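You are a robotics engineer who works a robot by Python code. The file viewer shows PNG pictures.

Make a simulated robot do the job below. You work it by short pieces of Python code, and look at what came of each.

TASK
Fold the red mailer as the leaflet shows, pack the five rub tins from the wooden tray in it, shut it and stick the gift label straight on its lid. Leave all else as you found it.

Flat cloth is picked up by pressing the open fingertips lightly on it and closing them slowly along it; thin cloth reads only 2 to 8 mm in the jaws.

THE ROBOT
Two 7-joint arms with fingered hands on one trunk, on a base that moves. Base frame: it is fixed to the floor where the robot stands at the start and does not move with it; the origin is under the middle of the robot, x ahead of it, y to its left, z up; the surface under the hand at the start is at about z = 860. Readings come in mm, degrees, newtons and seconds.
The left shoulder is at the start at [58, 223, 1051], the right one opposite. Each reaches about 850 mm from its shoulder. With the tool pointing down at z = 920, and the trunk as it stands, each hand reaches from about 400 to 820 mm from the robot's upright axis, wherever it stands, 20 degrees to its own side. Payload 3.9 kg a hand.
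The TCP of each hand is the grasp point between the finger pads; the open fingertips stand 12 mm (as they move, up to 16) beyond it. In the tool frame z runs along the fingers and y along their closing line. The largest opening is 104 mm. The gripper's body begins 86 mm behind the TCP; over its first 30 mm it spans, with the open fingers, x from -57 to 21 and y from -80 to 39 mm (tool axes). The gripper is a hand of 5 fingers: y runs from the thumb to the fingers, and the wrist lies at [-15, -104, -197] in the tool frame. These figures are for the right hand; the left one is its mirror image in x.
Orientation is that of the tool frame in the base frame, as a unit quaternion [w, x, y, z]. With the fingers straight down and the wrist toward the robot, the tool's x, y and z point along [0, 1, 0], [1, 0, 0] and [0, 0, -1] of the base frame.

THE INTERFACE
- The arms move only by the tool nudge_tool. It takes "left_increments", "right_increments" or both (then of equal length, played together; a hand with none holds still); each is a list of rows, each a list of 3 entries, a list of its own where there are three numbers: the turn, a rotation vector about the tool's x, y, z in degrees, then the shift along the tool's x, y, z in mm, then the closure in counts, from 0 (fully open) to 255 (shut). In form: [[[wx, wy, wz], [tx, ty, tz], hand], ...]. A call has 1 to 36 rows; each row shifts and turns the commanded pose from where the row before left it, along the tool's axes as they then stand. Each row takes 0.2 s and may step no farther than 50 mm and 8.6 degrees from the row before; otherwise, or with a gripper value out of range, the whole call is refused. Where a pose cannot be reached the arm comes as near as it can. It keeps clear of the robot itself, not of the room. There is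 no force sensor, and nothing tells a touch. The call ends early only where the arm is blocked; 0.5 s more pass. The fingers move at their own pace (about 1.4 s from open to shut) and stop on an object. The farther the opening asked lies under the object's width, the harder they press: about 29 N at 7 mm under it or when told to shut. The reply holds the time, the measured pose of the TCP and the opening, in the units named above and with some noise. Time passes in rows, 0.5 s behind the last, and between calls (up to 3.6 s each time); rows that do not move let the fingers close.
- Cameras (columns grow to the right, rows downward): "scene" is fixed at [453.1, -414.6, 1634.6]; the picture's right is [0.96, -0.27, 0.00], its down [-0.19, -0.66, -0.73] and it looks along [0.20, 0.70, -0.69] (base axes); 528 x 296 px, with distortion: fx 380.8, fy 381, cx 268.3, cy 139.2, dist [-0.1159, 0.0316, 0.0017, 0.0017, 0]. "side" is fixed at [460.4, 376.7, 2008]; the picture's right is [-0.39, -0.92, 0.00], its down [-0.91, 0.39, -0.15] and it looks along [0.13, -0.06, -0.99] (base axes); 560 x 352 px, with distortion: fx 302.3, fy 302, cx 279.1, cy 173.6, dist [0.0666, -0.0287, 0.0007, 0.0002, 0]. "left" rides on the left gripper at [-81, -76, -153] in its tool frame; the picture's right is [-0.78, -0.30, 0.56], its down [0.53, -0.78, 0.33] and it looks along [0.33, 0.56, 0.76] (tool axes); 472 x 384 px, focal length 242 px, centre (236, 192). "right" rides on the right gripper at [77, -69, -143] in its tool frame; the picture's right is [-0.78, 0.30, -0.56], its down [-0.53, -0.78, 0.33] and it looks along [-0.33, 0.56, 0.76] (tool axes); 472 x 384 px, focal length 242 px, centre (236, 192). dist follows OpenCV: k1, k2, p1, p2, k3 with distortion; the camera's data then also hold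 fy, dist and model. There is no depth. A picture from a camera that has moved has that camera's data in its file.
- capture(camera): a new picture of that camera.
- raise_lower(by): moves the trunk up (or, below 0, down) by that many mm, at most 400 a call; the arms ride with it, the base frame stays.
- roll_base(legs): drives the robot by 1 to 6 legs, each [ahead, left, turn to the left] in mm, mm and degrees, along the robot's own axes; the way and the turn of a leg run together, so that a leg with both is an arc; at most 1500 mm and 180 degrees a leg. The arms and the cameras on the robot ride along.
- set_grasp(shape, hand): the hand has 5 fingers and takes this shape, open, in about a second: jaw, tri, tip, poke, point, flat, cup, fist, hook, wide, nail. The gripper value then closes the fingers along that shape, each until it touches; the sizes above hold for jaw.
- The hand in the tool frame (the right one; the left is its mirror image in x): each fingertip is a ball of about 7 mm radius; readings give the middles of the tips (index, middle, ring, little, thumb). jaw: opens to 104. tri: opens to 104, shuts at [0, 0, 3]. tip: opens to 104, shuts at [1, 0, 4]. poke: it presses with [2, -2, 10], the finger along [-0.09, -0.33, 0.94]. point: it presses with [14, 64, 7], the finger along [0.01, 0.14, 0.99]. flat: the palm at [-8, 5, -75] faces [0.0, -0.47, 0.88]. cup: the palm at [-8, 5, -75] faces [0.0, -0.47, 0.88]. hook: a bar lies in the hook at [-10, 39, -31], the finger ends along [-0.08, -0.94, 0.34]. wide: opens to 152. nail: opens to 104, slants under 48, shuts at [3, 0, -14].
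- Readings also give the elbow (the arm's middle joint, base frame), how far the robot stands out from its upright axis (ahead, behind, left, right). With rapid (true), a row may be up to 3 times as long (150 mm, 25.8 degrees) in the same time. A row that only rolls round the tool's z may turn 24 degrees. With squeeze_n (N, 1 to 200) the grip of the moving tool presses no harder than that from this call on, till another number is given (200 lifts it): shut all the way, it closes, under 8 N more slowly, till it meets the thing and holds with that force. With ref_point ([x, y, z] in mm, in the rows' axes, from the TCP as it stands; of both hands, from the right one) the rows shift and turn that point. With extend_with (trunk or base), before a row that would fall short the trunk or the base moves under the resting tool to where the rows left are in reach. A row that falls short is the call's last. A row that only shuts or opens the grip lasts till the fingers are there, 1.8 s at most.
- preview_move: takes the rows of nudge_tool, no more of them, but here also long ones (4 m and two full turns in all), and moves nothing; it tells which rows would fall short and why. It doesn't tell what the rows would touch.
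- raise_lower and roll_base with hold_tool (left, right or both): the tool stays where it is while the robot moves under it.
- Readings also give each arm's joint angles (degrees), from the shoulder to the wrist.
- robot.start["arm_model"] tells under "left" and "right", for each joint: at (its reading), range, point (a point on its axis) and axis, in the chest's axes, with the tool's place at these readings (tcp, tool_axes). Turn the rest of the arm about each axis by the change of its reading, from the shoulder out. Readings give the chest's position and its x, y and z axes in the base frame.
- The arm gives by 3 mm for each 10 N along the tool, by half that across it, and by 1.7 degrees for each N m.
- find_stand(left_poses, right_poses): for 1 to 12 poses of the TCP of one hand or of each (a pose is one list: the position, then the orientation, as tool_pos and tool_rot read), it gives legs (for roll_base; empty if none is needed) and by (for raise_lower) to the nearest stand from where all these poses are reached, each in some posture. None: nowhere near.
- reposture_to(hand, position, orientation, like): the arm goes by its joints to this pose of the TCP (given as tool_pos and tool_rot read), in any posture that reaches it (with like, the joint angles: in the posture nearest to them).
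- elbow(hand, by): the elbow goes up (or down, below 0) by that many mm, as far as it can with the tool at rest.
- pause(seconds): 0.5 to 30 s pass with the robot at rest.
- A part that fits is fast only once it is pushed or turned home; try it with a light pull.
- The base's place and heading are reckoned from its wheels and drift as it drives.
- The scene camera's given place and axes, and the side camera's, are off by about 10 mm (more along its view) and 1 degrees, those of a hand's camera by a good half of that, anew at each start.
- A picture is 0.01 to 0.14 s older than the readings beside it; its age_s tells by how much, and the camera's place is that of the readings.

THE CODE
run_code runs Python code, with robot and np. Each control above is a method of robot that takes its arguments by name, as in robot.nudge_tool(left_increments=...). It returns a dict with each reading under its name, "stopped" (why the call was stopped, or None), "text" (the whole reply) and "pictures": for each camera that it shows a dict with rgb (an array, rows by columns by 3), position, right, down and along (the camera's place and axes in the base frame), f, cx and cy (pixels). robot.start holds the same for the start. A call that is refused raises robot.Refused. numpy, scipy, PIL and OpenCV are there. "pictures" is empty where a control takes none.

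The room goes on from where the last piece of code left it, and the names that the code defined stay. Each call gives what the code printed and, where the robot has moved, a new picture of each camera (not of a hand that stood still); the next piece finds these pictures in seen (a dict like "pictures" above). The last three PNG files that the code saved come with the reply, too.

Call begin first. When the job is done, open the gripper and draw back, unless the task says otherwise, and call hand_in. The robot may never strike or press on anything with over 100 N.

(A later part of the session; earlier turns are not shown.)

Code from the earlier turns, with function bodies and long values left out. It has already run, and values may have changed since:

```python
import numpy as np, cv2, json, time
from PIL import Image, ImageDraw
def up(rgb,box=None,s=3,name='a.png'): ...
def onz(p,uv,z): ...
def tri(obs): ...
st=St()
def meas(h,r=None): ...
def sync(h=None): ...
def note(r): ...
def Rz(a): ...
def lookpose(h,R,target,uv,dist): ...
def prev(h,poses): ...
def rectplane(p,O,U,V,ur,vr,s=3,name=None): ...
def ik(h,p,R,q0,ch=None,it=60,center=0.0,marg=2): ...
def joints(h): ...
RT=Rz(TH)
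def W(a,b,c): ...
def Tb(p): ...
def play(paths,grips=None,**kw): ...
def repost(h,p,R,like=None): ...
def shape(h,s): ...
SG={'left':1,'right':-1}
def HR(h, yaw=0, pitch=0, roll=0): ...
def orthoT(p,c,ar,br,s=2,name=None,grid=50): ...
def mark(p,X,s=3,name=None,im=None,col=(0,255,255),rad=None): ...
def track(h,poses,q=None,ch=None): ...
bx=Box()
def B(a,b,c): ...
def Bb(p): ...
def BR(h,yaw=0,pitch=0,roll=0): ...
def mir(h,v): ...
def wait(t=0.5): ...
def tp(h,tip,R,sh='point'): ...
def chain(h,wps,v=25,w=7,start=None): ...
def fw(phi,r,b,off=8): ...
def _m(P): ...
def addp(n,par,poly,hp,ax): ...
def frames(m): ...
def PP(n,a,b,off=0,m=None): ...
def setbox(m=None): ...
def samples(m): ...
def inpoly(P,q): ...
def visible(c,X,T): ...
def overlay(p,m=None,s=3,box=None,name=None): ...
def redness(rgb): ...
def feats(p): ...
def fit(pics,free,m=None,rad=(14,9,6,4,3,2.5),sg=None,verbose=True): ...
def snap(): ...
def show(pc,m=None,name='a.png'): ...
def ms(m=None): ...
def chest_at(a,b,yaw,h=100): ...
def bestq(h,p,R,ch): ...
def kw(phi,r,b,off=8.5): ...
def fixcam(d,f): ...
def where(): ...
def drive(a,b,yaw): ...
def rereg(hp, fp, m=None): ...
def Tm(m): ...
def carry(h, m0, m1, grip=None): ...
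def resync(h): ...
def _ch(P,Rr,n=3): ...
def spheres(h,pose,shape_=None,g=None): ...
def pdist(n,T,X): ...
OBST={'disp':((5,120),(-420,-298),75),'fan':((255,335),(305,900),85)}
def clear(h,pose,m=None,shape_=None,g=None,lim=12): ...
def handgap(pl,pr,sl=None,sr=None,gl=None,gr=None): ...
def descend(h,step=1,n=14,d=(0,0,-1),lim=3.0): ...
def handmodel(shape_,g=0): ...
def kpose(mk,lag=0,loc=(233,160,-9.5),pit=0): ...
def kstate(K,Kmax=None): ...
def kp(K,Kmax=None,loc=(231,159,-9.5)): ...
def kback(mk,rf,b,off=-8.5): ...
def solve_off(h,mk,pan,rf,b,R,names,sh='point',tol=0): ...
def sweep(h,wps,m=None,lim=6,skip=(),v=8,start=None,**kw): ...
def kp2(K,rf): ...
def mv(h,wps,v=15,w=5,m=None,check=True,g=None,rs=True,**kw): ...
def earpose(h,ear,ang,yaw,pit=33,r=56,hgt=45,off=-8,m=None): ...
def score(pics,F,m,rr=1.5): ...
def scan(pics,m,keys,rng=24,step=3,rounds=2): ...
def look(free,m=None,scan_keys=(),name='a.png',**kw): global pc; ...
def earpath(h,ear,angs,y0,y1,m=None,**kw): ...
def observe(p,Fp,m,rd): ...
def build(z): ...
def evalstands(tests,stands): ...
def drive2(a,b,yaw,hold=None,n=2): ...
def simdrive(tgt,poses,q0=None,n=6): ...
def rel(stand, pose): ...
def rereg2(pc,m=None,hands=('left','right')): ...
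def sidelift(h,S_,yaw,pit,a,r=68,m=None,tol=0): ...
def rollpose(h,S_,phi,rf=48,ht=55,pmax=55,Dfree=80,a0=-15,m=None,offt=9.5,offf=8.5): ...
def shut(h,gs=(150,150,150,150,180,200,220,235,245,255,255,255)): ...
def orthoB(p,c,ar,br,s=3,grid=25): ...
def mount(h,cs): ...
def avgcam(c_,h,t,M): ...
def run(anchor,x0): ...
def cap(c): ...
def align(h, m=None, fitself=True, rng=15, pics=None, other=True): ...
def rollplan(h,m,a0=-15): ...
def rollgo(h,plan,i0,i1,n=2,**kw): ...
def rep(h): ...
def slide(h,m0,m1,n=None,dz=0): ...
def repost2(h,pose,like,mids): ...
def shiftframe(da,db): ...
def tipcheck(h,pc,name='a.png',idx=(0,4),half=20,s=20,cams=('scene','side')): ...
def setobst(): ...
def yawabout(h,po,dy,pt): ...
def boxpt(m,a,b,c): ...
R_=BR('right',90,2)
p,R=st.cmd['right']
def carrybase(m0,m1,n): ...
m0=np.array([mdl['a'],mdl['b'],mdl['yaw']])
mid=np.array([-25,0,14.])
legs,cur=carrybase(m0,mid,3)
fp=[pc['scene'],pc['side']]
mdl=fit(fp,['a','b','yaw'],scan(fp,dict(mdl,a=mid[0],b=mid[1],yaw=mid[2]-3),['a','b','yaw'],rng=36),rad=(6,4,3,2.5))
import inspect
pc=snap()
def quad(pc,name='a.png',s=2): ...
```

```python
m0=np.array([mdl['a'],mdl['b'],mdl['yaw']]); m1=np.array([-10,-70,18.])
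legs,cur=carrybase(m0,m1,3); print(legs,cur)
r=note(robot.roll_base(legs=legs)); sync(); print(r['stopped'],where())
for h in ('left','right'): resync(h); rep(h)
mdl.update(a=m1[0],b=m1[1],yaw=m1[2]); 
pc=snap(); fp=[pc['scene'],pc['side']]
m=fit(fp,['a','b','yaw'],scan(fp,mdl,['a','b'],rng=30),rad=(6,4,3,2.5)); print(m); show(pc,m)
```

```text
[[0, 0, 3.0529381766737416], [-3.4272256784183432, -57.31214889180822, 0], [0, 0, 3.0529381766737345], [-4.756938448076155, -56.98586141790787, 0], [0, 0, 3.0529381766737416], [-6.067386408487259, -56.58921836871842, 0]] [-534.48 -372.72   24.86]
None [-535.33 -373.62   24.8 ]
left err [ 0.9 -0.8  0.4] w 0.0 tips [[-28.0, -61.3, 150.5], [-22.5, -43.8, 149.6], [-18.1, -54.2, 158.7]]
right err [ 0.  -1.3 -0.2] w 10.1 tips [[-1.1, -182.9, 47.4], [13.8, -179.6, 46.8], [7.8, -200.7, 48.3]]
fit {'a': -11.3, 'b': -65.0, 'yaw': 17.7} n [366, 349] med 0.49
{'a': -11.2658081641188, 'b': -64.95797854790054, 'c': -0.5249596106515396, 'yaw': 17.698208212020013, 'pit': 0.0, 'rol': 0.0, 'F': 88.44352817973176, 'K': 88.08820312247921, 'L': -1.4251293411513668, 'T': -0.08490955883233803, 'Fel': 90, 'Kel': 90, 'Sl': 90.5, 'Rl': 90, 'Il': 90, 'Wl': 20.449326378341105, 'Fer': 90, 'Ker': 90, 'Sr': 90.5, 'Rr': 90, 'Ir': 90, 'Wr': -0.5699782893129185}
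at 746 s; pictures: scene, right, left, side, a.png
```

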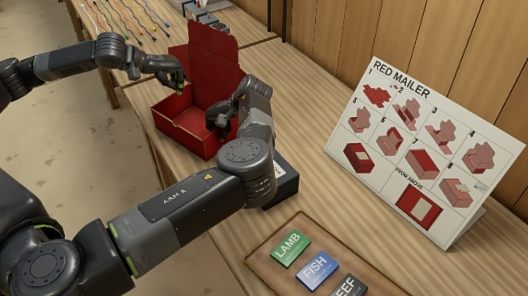

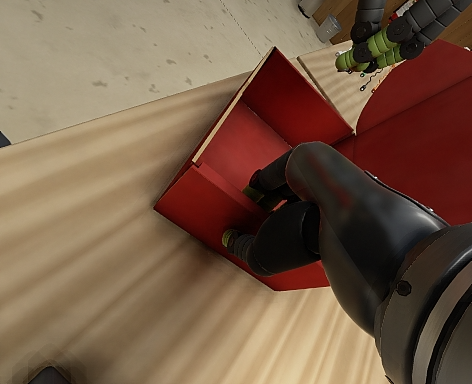

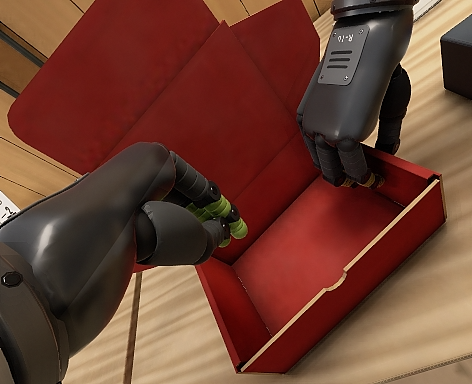

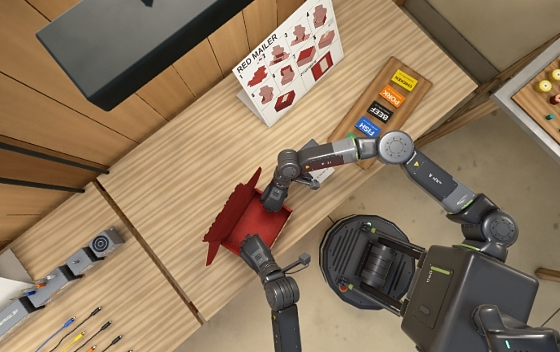

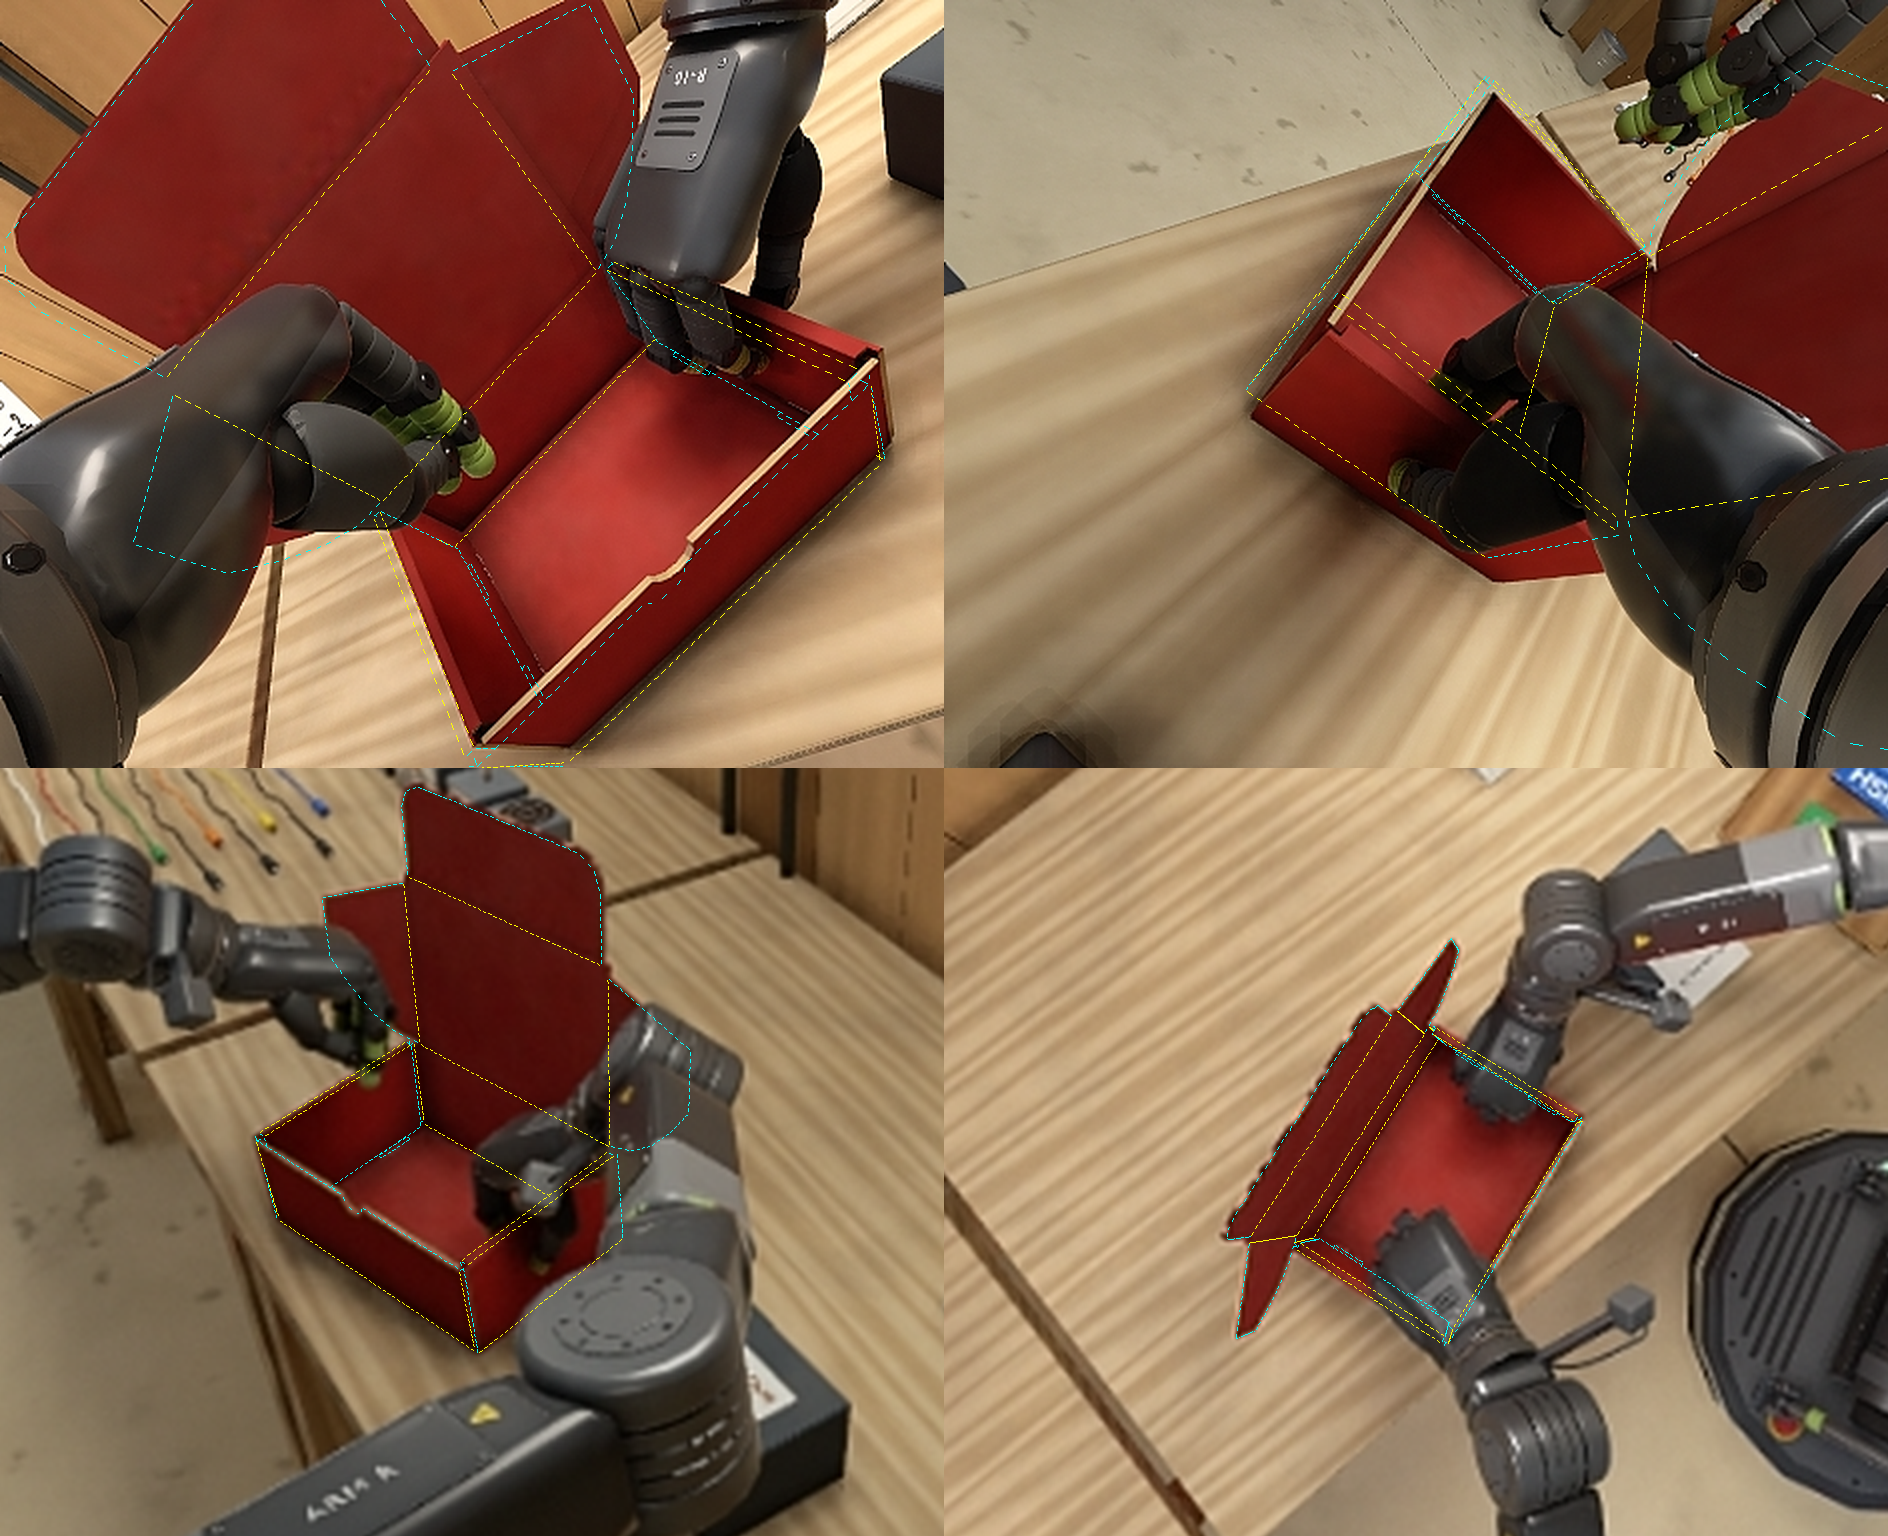

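```python
mdl.update(m); m0=np.array([mdl['a'],mdl['b'],mdl['yaw']]); m1=np.array([-2,-138,27.])
legs,cur=carrybase(m0,m1,3); print(legs,cur)
r=note(robot.roll_base(legs=legs)); sync(); print(r['stopped'],where())
for h in ('left','right'): resync(h); rep(h)
mdl.update(a=m1[0],b=m1[1],yaw=m1[2]); 
pc=snap(); fp=[pc['scene'],pc['side']]
m=fit(fp,['a','b','yaw'],scan(fp,mdl,['a','b'],rng=30),rad=(6,4,3,2.5)); print(m); show(pc,m)
```

```text
[[0, 0, 3.1005972626599956], [-6.283660498387672, -55.78586569562796, 0], [0, 0, 3.1005972626599956], [-7.513001929550098, -55.28364987972052, 0], [0, 0, 3.1005972626599956], [-8.713379273113105, -54.715675132764595, 0]] [-469.28 -527.31   34.1 ]
None [-466.74 -527.15   34.  ]
left err [ 1.1 -1.4  0.1] w 0.0 tips [[-29.5, -142.9, 150.6], [-27.0, -124.8, 149.7], [-20.9, -134.3, 158.9]]
right err [ 0.1 -0.8  0.8] w 9.6 tips [[16.0, -257.2, 48.7], [31.1, -250.5, 47.8], [27.6, -273.3, 49.6]]
fit {'a': -1.2, 'b': -136.1, 'yaw': 27.7} n [374, 340] med 0.5
{'a': -1.188088420046926, 'b': -136.12845955789766, 'c': -0.5249596106515396, 'yaw': 27.665341368819874, 'pit': 0.0, 'rol': 0.0, 'F': 88.44352817973176, 'K': 88.08820312247921, 'L': -1.4251293411513668, 'T': -0.08490955883233803, 'Fel': 90, 'Kel': 90, 'Sl': 90.5, 'Rl': 90, 'Il': 90, 'Wl': 20.449326378341105, 'Fer': 90, 'Ker': 90, 'Sr': 90.5, 'Rr': 90, 'Ir': 90, 'Wr': -0.5699782893129185}
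at 755 s; pictures: scene, right, left, side, a.png
```

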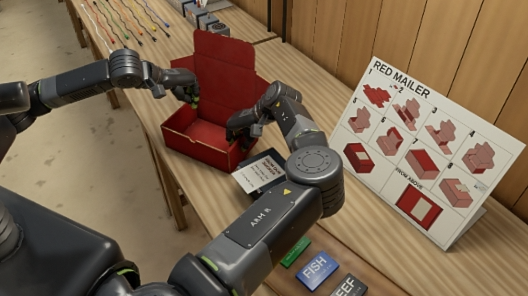

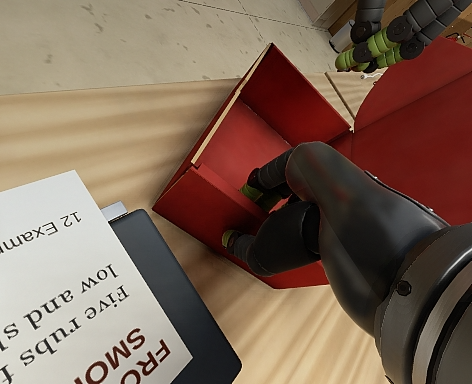

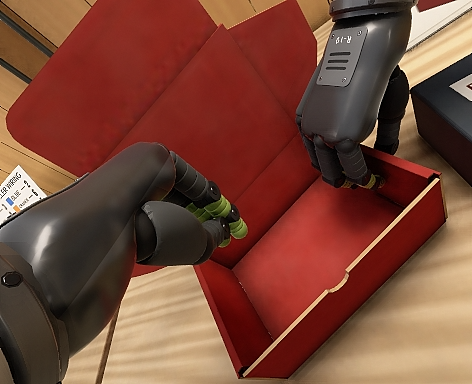

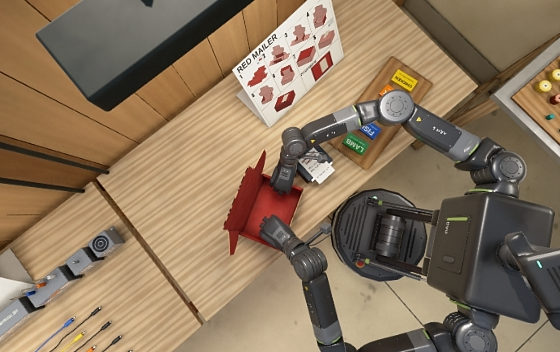

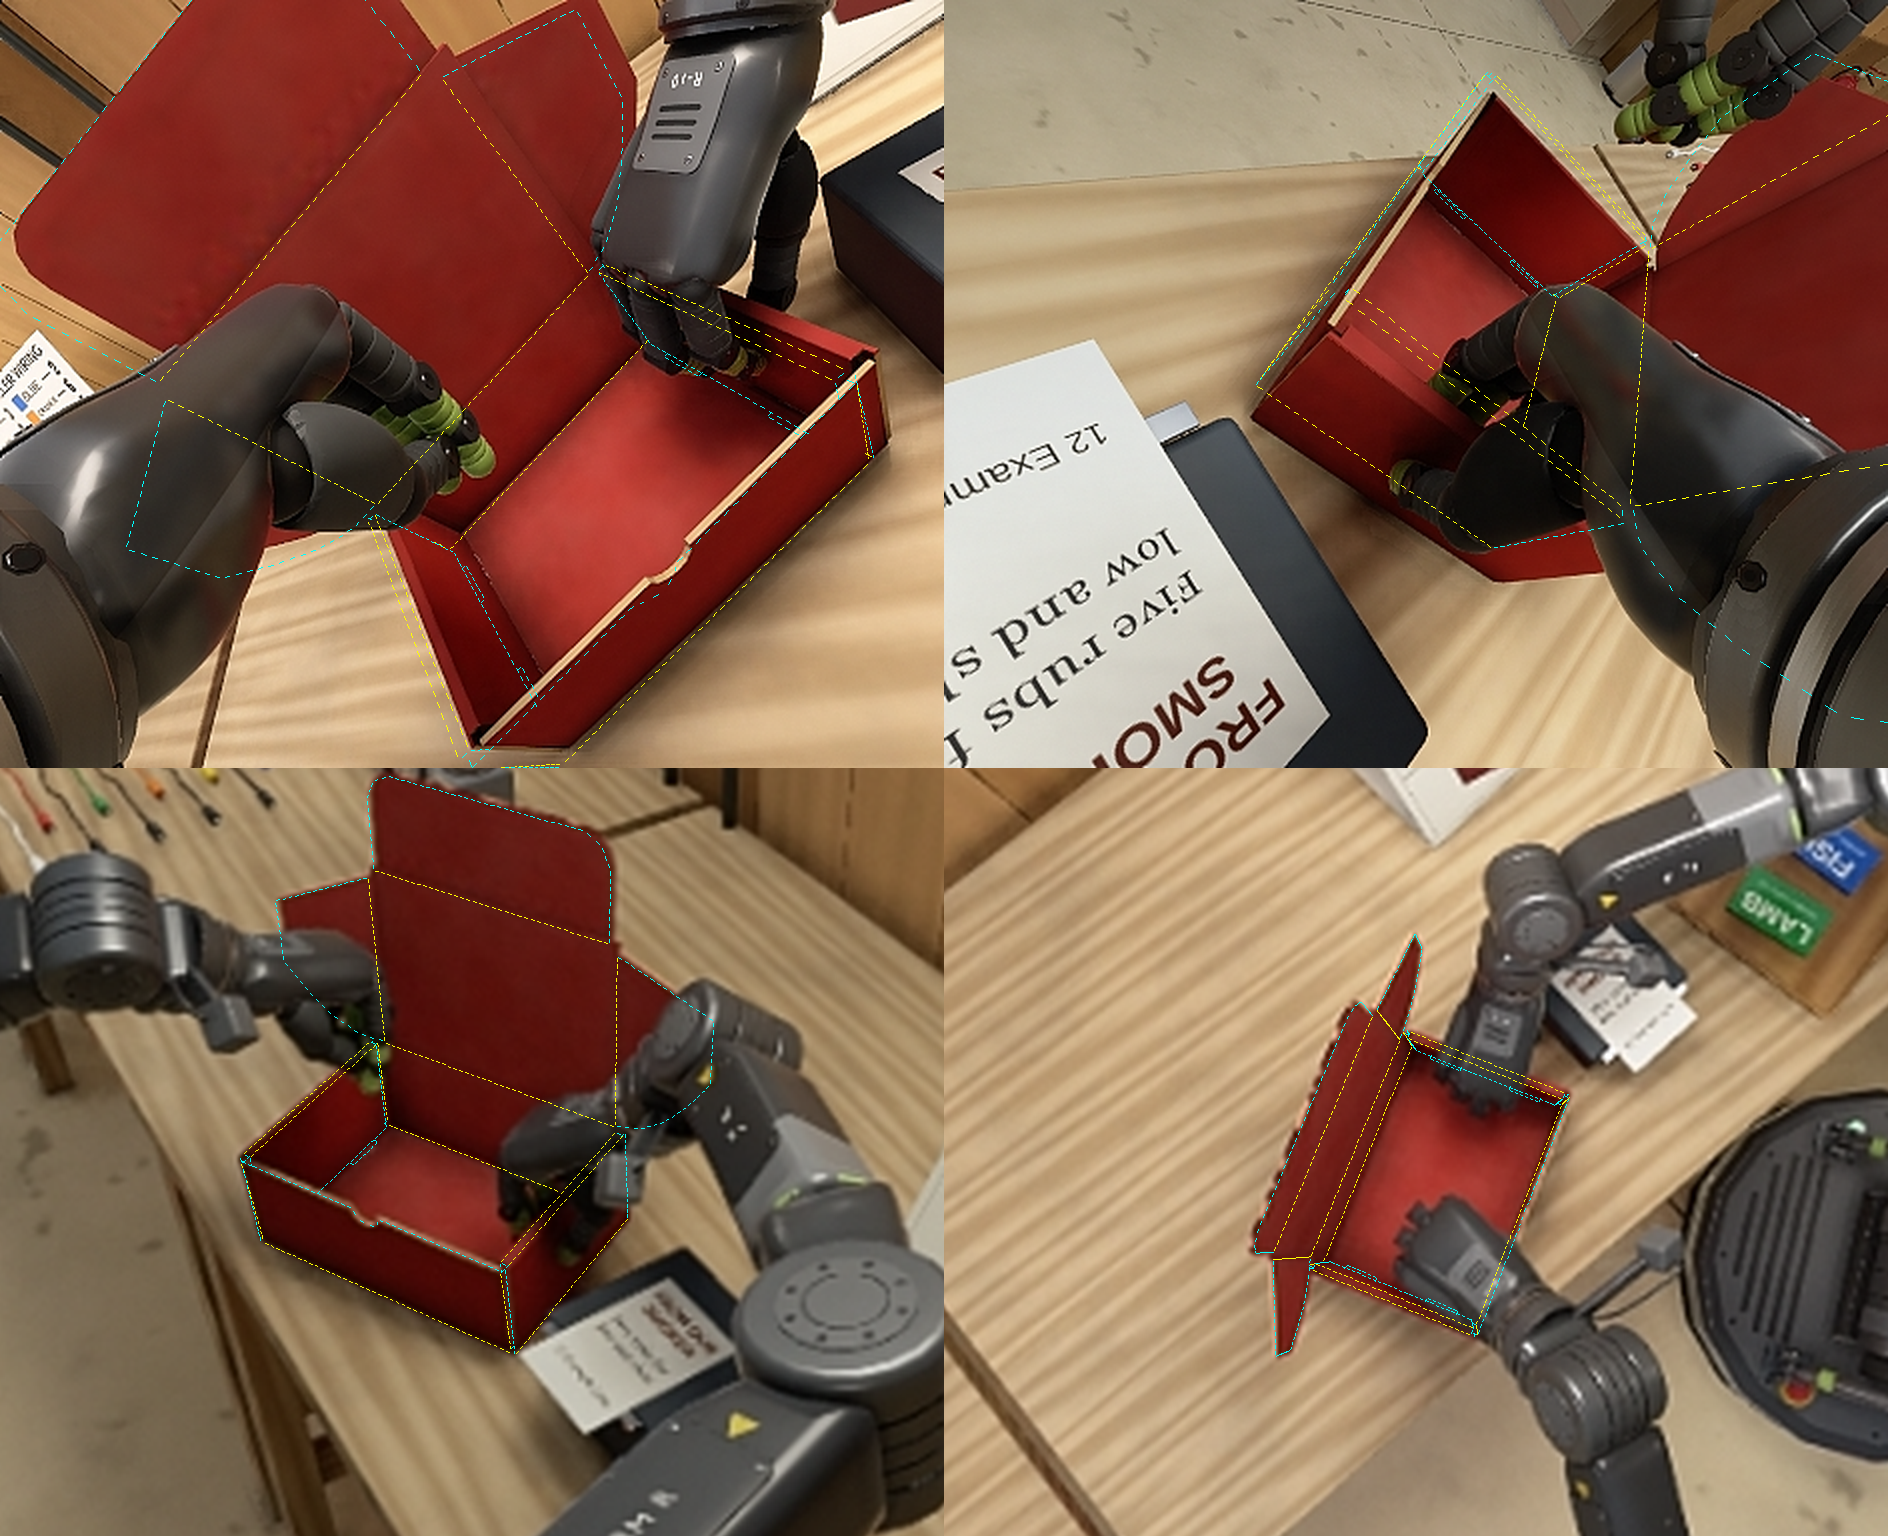

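```python
mdl.update(m); setbox()
h='right'; resync(h); p0,R0=st.cmd[h]
r=play({h:[(p0,R0)]*4},{h:175},squeeze_n=200); rep(h)
mv(h,[(p0+[0,0,120],R0)],v=15); rep(h)
print(st.grip)
```

```text
right err [ 0.9 -0.5 -1.2] w 32.7 tips [[-19.7, -101.6, 45.1], [-2.4, -100.0, 45.5], [-10.1, -148.6, 45.0]]
right err [0.66 1.73 0.34] [-0.02  0.11 -0.04] j [ 104.   22. -100.   58.  -45.   68.  120.]
right err [1.7 0.7 0.3] w 32.7 tips [[-18.9, -100.4, 166.6], [-1.6, -98.8, 167.0], [-9.3, -147.4, 166.5]]
{'left': 255, 'right': 175}
at 764 s; pictures: scene, right, side
```

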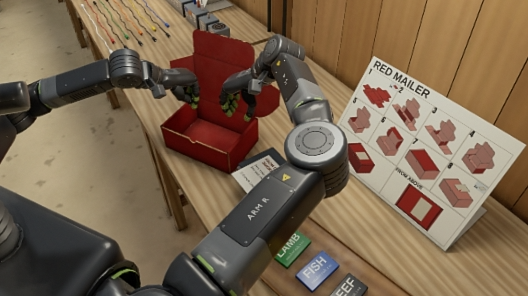

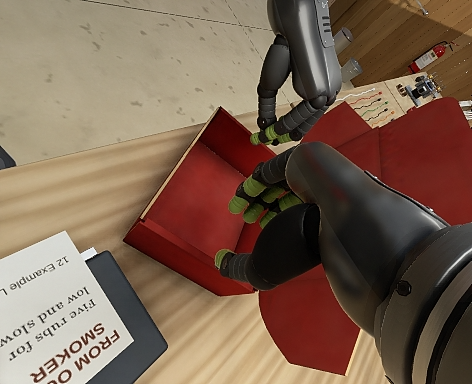

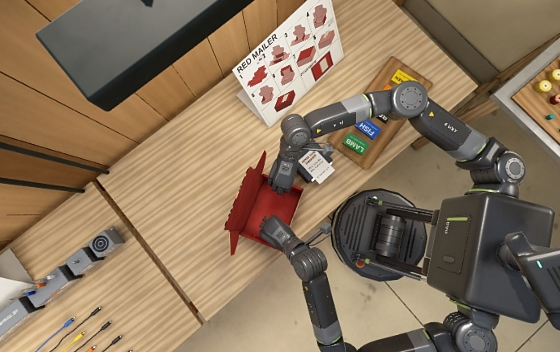

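```python
w=where(); d=Rz(w[2])[:2,:2]@[-130,0]
drive2(w[0]+d[0],w[1]+d[1],w[2],n=1)
drive2(-800,-340,14,n=2)
for h in ('left','right'): print(h,Tb(meas(h)[0]),joints(h).round())
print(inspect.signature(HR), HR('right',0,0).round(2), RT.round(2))
```

```text
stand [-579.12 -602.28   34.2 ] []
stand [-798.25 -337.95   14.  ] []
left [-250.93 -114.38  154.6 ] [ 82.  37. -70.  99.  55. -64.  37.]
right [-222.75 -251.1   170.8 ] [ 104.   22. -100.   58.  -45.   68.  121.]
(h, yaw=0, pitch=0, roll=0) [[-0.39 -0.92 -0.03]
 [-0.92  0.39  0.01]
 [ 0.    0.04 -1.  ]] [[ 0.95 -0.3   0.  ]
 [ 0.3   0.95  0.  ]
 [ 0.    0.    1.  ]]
at 775 s; pictures: scene, right, left, side
```

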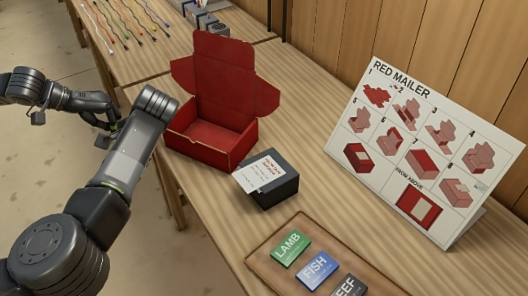

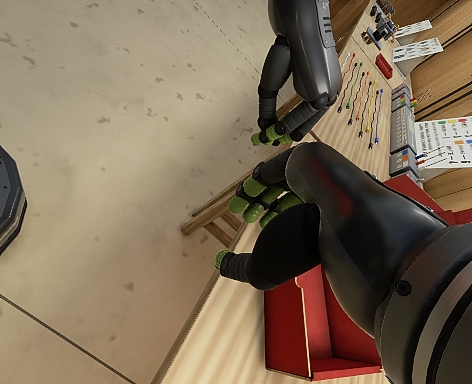

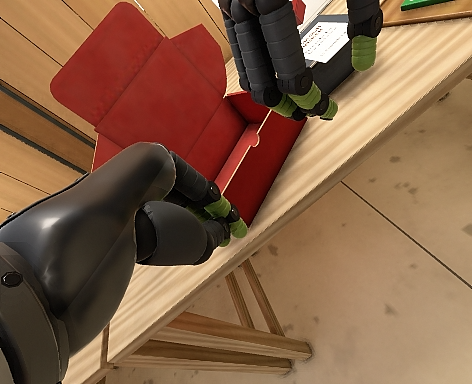

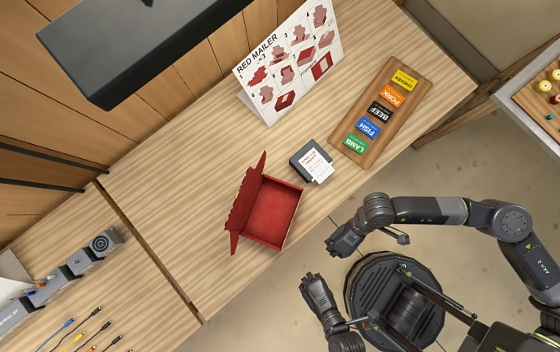

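```python
import dis
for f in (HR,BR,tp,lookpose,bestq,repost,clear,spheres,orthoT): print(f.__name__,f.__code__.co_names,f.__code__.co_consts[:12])
print(R0)
```

```text
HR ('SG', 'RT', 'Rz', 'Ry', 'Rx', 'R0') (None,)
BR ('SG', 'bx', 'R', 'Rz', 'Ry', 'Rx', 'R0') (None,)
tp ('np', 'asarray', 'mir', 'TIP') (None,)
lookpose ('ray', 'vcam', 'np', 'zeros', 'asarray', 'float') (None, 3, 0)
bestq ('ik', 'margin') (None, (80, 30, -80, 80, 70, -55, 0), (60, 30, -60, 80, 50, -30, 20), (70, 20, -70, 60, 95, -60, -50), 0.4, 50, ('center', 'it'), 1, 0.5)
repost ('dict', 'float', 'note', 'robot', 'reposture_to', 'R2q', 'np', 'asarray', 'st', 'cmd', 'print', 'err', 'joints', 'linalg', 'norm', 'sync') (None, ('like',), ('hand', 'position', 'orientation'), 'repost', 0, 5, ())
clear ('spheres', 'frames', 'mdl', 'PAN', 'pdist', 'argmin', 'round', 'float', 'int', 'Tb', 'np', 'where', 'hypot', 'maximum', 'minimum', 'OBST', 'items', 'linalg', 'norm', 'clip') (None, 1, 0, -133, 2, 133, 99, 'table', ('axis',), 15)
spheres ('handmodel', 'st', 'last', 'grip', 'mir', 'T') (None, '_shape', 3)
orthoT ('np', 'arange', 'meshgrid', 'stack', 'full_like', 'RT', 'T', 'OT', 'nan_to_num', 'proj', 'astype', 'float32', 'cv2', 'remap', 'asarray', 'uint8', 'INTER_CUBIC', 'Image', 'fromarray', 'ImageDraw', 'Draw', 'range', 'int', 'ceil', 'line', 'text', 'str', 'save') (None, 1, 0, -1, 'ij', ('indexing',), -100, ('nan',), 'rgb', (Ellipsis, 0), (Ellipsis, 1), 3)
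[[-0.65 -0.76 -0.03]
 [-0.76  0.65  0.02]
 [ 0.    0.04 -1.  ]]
at 775 s; pictures: none, as the robot has not moved
```

```python
R0=np.array([[0,1,0],[1,0,0],[0,0,-1.]])
print(SG, (RT.T@HR('right',0,0)).round(2), (RT.T@HR('right',30,0)).round(2), (RT.T@HR('right',0,20)).round(2),(RT.T@HR('right',0,0,20)).round(2),sep='\n')
print((bx.R.T@meas('right')[1]).round(2))
print(OBST); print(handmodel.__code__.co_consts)
pc=snap(); fp=[pc['scene'],pc['side']]
m=fit(fp,['a','b','yaw','K','L','T','Wl','Wr'],mdl,rad=(6,4,3,2.5)); print(m)
orthoT(pc['side'],25,(-150,200),(-950,-250),s=2,name='a.png');orthoT(pc['scene'],25,(-150,200),(-950,-250),s=2,name='b.png')
```

```text
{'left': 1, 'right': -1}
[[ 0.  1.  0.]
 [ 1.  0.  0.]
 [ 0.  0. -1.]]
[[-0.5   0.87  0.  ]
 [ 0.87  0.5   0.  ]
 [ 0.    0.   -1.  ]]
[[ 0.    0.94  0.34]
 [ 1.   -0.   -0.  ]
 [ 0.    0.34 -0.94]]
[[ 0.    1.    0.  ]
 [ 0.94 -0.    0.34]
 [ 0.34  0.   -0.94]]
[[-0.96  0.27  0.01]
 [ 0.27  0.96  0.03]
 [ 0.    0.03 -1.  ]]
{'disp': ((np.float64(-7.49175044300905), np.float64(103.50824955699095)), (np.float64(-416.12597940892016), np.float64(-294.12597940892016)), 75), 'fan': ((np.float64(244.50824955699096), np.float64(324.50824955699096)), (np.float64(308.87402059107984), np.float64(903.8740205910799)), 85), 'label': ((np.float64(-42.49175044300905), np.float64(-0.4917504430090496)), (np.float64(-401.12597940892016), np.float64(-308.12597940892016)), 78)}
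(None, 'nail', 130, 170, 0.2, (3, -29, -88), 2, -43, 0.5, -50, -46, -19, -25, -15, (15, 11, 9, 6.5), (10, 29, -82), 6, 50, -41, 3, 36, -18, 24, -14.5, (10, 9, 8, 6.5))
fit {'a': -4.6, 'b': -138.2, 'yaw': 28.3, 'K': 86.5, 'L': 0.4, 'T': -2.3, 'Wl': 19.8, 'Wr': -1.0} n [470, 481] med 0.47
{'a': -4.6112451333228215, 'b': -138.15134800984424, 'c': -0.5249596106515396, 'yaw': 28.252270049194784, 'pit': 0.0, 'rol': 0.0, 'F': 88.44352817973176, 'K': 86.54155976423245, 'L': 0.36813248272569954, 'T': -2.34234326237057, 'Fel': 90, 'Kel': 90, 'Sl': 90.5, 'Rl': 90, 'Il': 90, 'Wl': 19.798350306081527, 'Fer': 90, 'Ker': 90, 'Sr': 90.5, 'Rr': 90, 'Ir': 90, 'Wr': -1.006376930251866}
at 778 s; pictures: a.png, b.png
```

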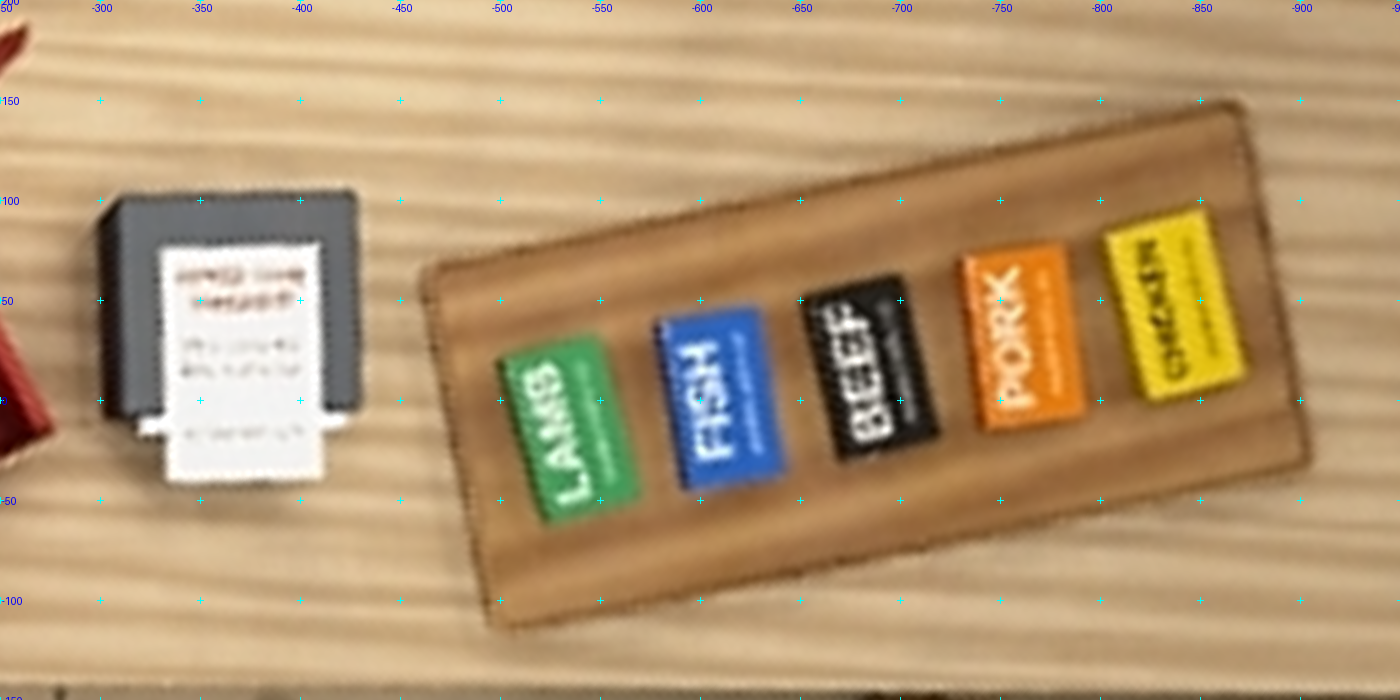

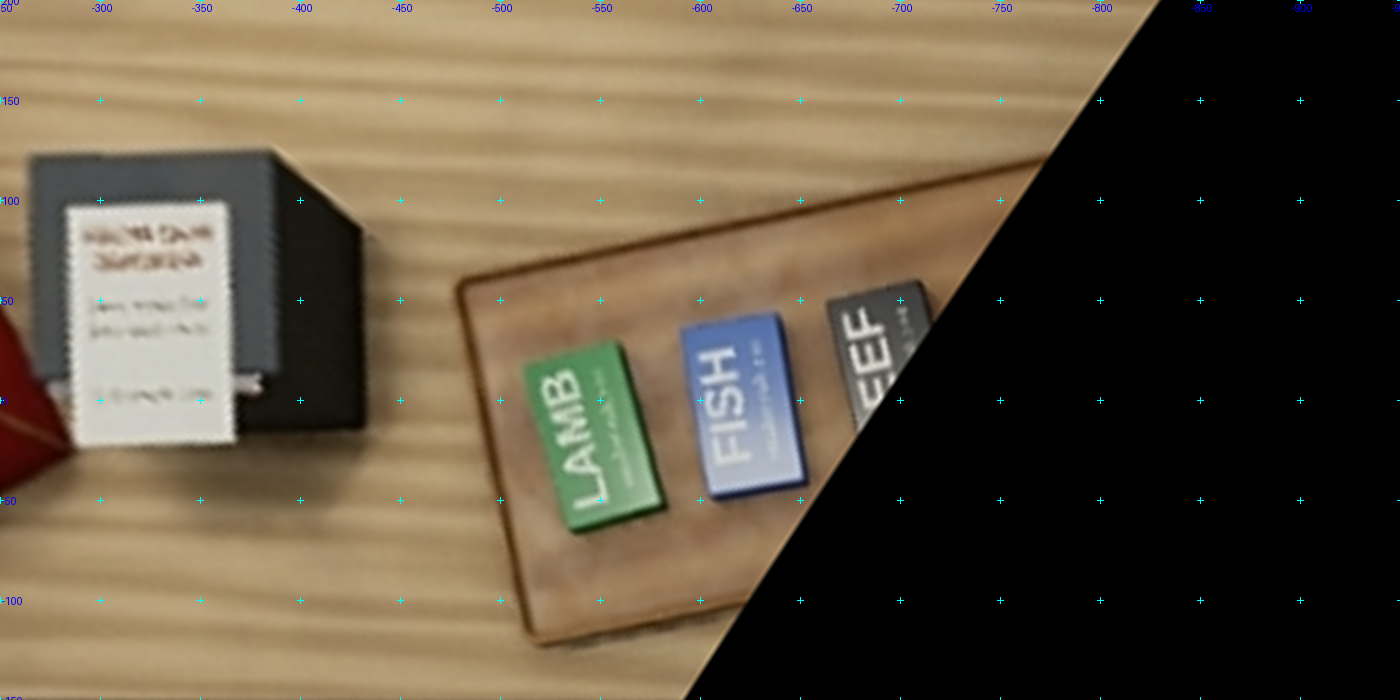

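```python
mdl.update(m); setbox()
PST=(-570,-340,14)
tinsT={'LAMB':(-14,-537,15),'FISH':(3,-615,9),'BEEF':(17,-690,13),'PORK':(33,-766,8),'CHICKEN':(49,-843,14)}
tests=[('right',(W(a,b,15),HR('right',y,0))) for a,b,y in tinsT.values()]+[('right',(W(a,b,170),HR('right',y,0))) for a,b,y in tinsT.values()]+[('right',(B(0,b,c),BR('right',0,0))) for b in (-40,60) for c in (12,150)]
evalstands(tests,[PST,(-560,-380,14),(-540,-400,20),(-540,-340,10)])
ch=chest_at(*PST)
for h,(p,R) in tests: print(bestq(h,p,R,ch).round())
pl=rel(PST,(W(-190,110,200),HR('left',0,20))); print(Tb(pl[0]))
pr=rel(PST,(W(-40,-600,200),HR('right',12,0))); print(Tb(pr[0]))
print(track('left',chain('left',[pl])))
```

```text
(-570, -340, 14) [(32, 112), (38, 106), (48, 96), (59, 85), (61, 63), (32, 112), (37, 107), (46, 97), (47, 85), (45, 64), (34, 73), (35, 74), (20, 64), (21, 66)]
(-560, -380, 14) [(30, 114), (34, 110), (42, 102), (52, 92), (66, 74), (29, 115), (33, 111), (41, 103), (47, 93), (47, 75), (28, 67), (28, 68), (12, 55), (13, 56)]
(-540, -400, 20) [(21, 123), (24, 120), (32, 112), (41, 103), (51, 87), (21, 123), (24, 120), (31, 113), (41, 103), (50, 87), (34, 75), (34, 76), (18, 62), (18, 63)]
(-540, -340, 10) [(29, 115), (34, 110), (44, 100), (55, 89), (67, 69), (28, 116), (34, 110), (43, 101), (47, 90), (45, 70), (31, 76), (31, 77), (16, 67), (17, 68)]
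[ 51.  67. -54. 112.  49. -63.  44.]
[ 46.  74. -51. 106.  54. -57.  40.]
[ 46.  80. -52.  96.  70. -47.  20.]
[ 45.  82. -51.  85.  79. -45.  10.]
[ 56.  79. -60.  63. 101. -47. -24.]
[ 82.  69. -63. 112.  68. -79.  41.]
[ 75.  75. -55. 107.  70. -77.  34.]
[ 82.  82. -65.  97.  80. -69.  16.]
[ 81.  84. -63.  85.  83. -68.   7.]
[ 81.  80. -61.  64.  91. -70. -18.]
[ 76.  11. -79.  73.  44. -67.  50.]
[ 94.  12. -82.  74.  61. -74.  50.]
[ 77.  -3. -82.  64.  42. -69.  57.]
[ 96.  -2. -84.  66.  60. -75.  56.]
[-418.25  112.05  200.  ]
[-268.25 -597.95  200.  ]
(np.float64(0.0015647002301297068), 23.394648826638402, array([ 71.19,  86.77, -57.76, 120.61,  71.32, -46.71,  27.5 ]))
at 778 s; pictures: none, as the robot has not moved
```

```python
mv('left',[pl],v=40,w=7)
like=[80,72,-58,107,68,-75,34]
mid=(W(-300,-520,230),HR('right',50,45))
print(Tb(mid[0]))
repost2('right',pr,like,[mid])
print(joints('right').round(),joints('left').round())
```

```text
left err [ 1.15 -0.74  0.  ] [ 0.03  0.07 -0.01] j [ 74.  86. -60. 121.  71. -47.  28.]
[-300. -520.  230.]
right repost (array([0.29, 0.67, 0.6 ]), array([ 0.14, -0.21, -0.01])) [ 77.4  78.8 -54.3 114.1  74.  -79.6  35.4]
[ 77.  79. -54. 114.  74. -80.  35.] [ 75.  86. -62. 121.  71. -47.  28.]
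at 789 s; pictures: scene, right, left, side
```

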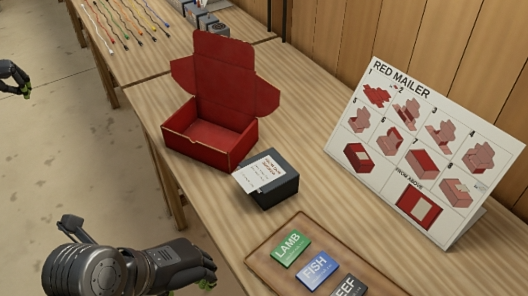

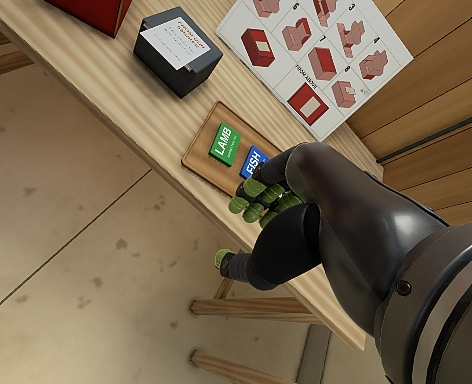

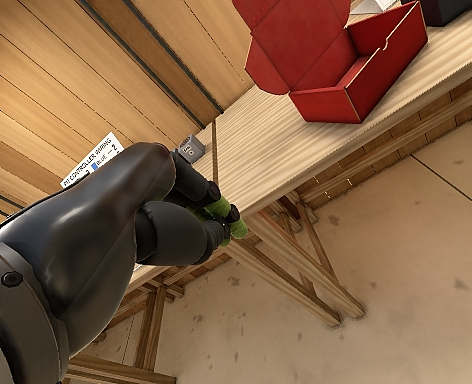

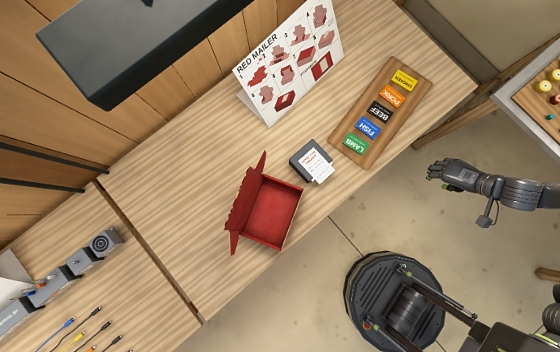

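```python
drive2(*PST,n=1)
h='right'
r=play({h:[st.cmd[h]]*3},{h:0}); 
mv(h,[(W(-40,-690,150),HR(h,12,0))],v=30)
c1=cap('right'); up(c1['rgb'],s=3)
```

```text
stand [-571.34 -339.96   13.6 ] []
right err [-1.31 -0.2   0.2 ] [ 0.1  -0.06 -0.11] j [ 68.  92. -58. 109.  80. -62.  22.]
at 799 s; pictures: scene, right, left, side, a.png
```

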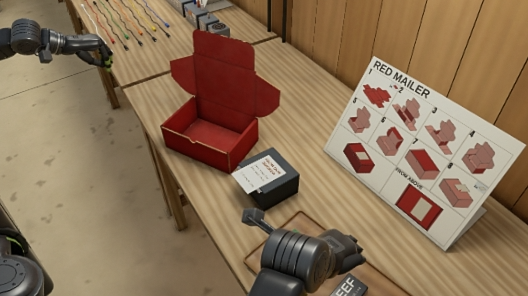

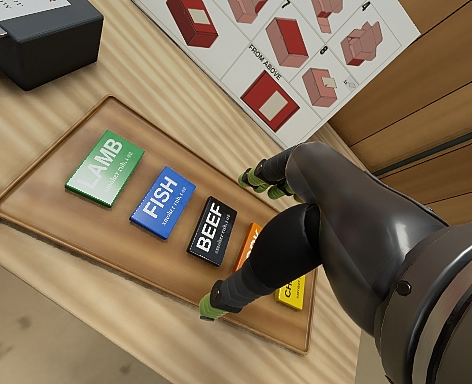

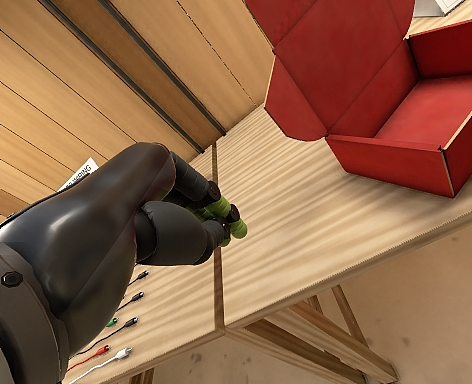

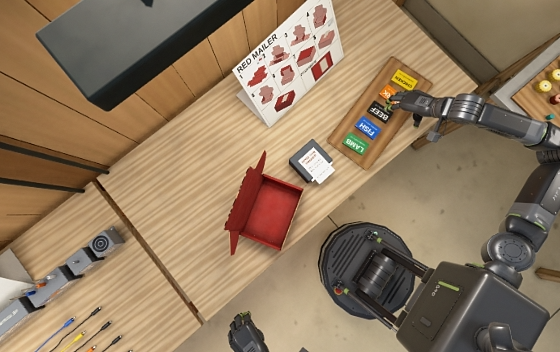

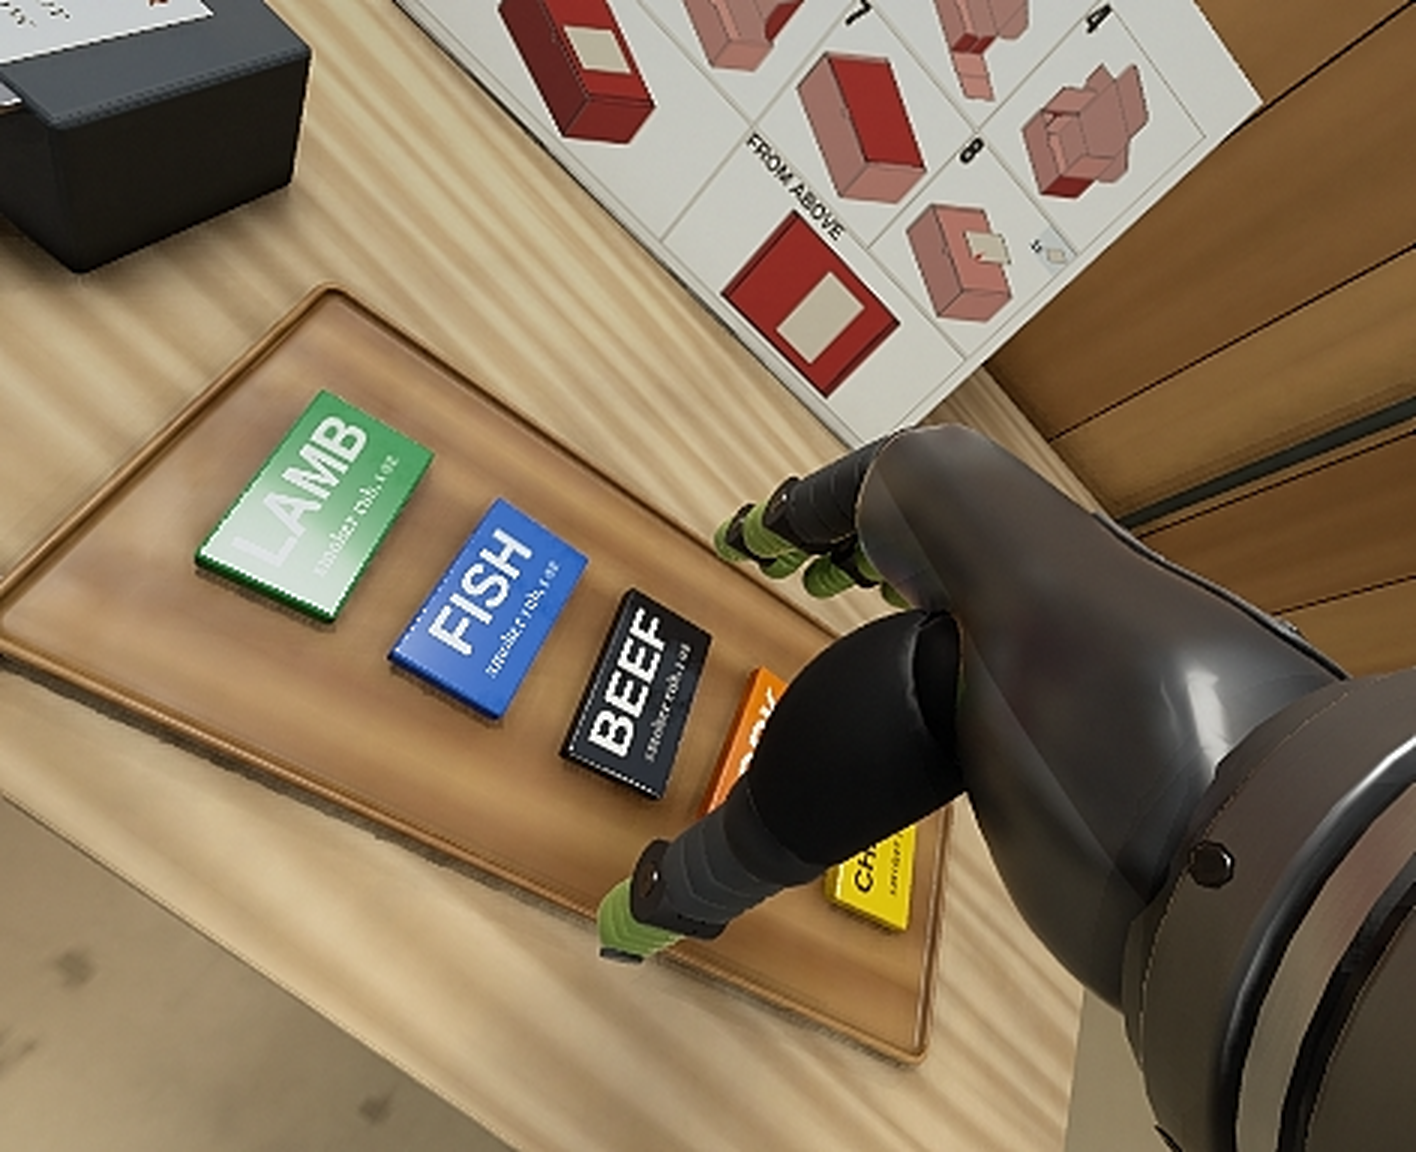

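```python
mv(h,[(W(20,-860,120),HR(h,12,0))],v=30); c2=cap('right')
mv(h,[(W(-15,-575,90),HR(h,12,0))],v=30); c3=cap('right')
up(c2['rgb'],s=3,name='a.png'); up(c3['rgb'],s=3,name='b.png')
```

```text
right err [-0.4  0.1 -1.1] [ 0.1  -0.06 -0.11] j [ 65.  86. -57.  70.  97. -59. -18.]
right err [-0.36  1.22 -0.4 ] [-0.06 -0.1  -0.11] j [ 68.  74. -63. 112.  61. -66.  42.]
at 808 s; pictures: scene, right, side, a.png, b.png
```

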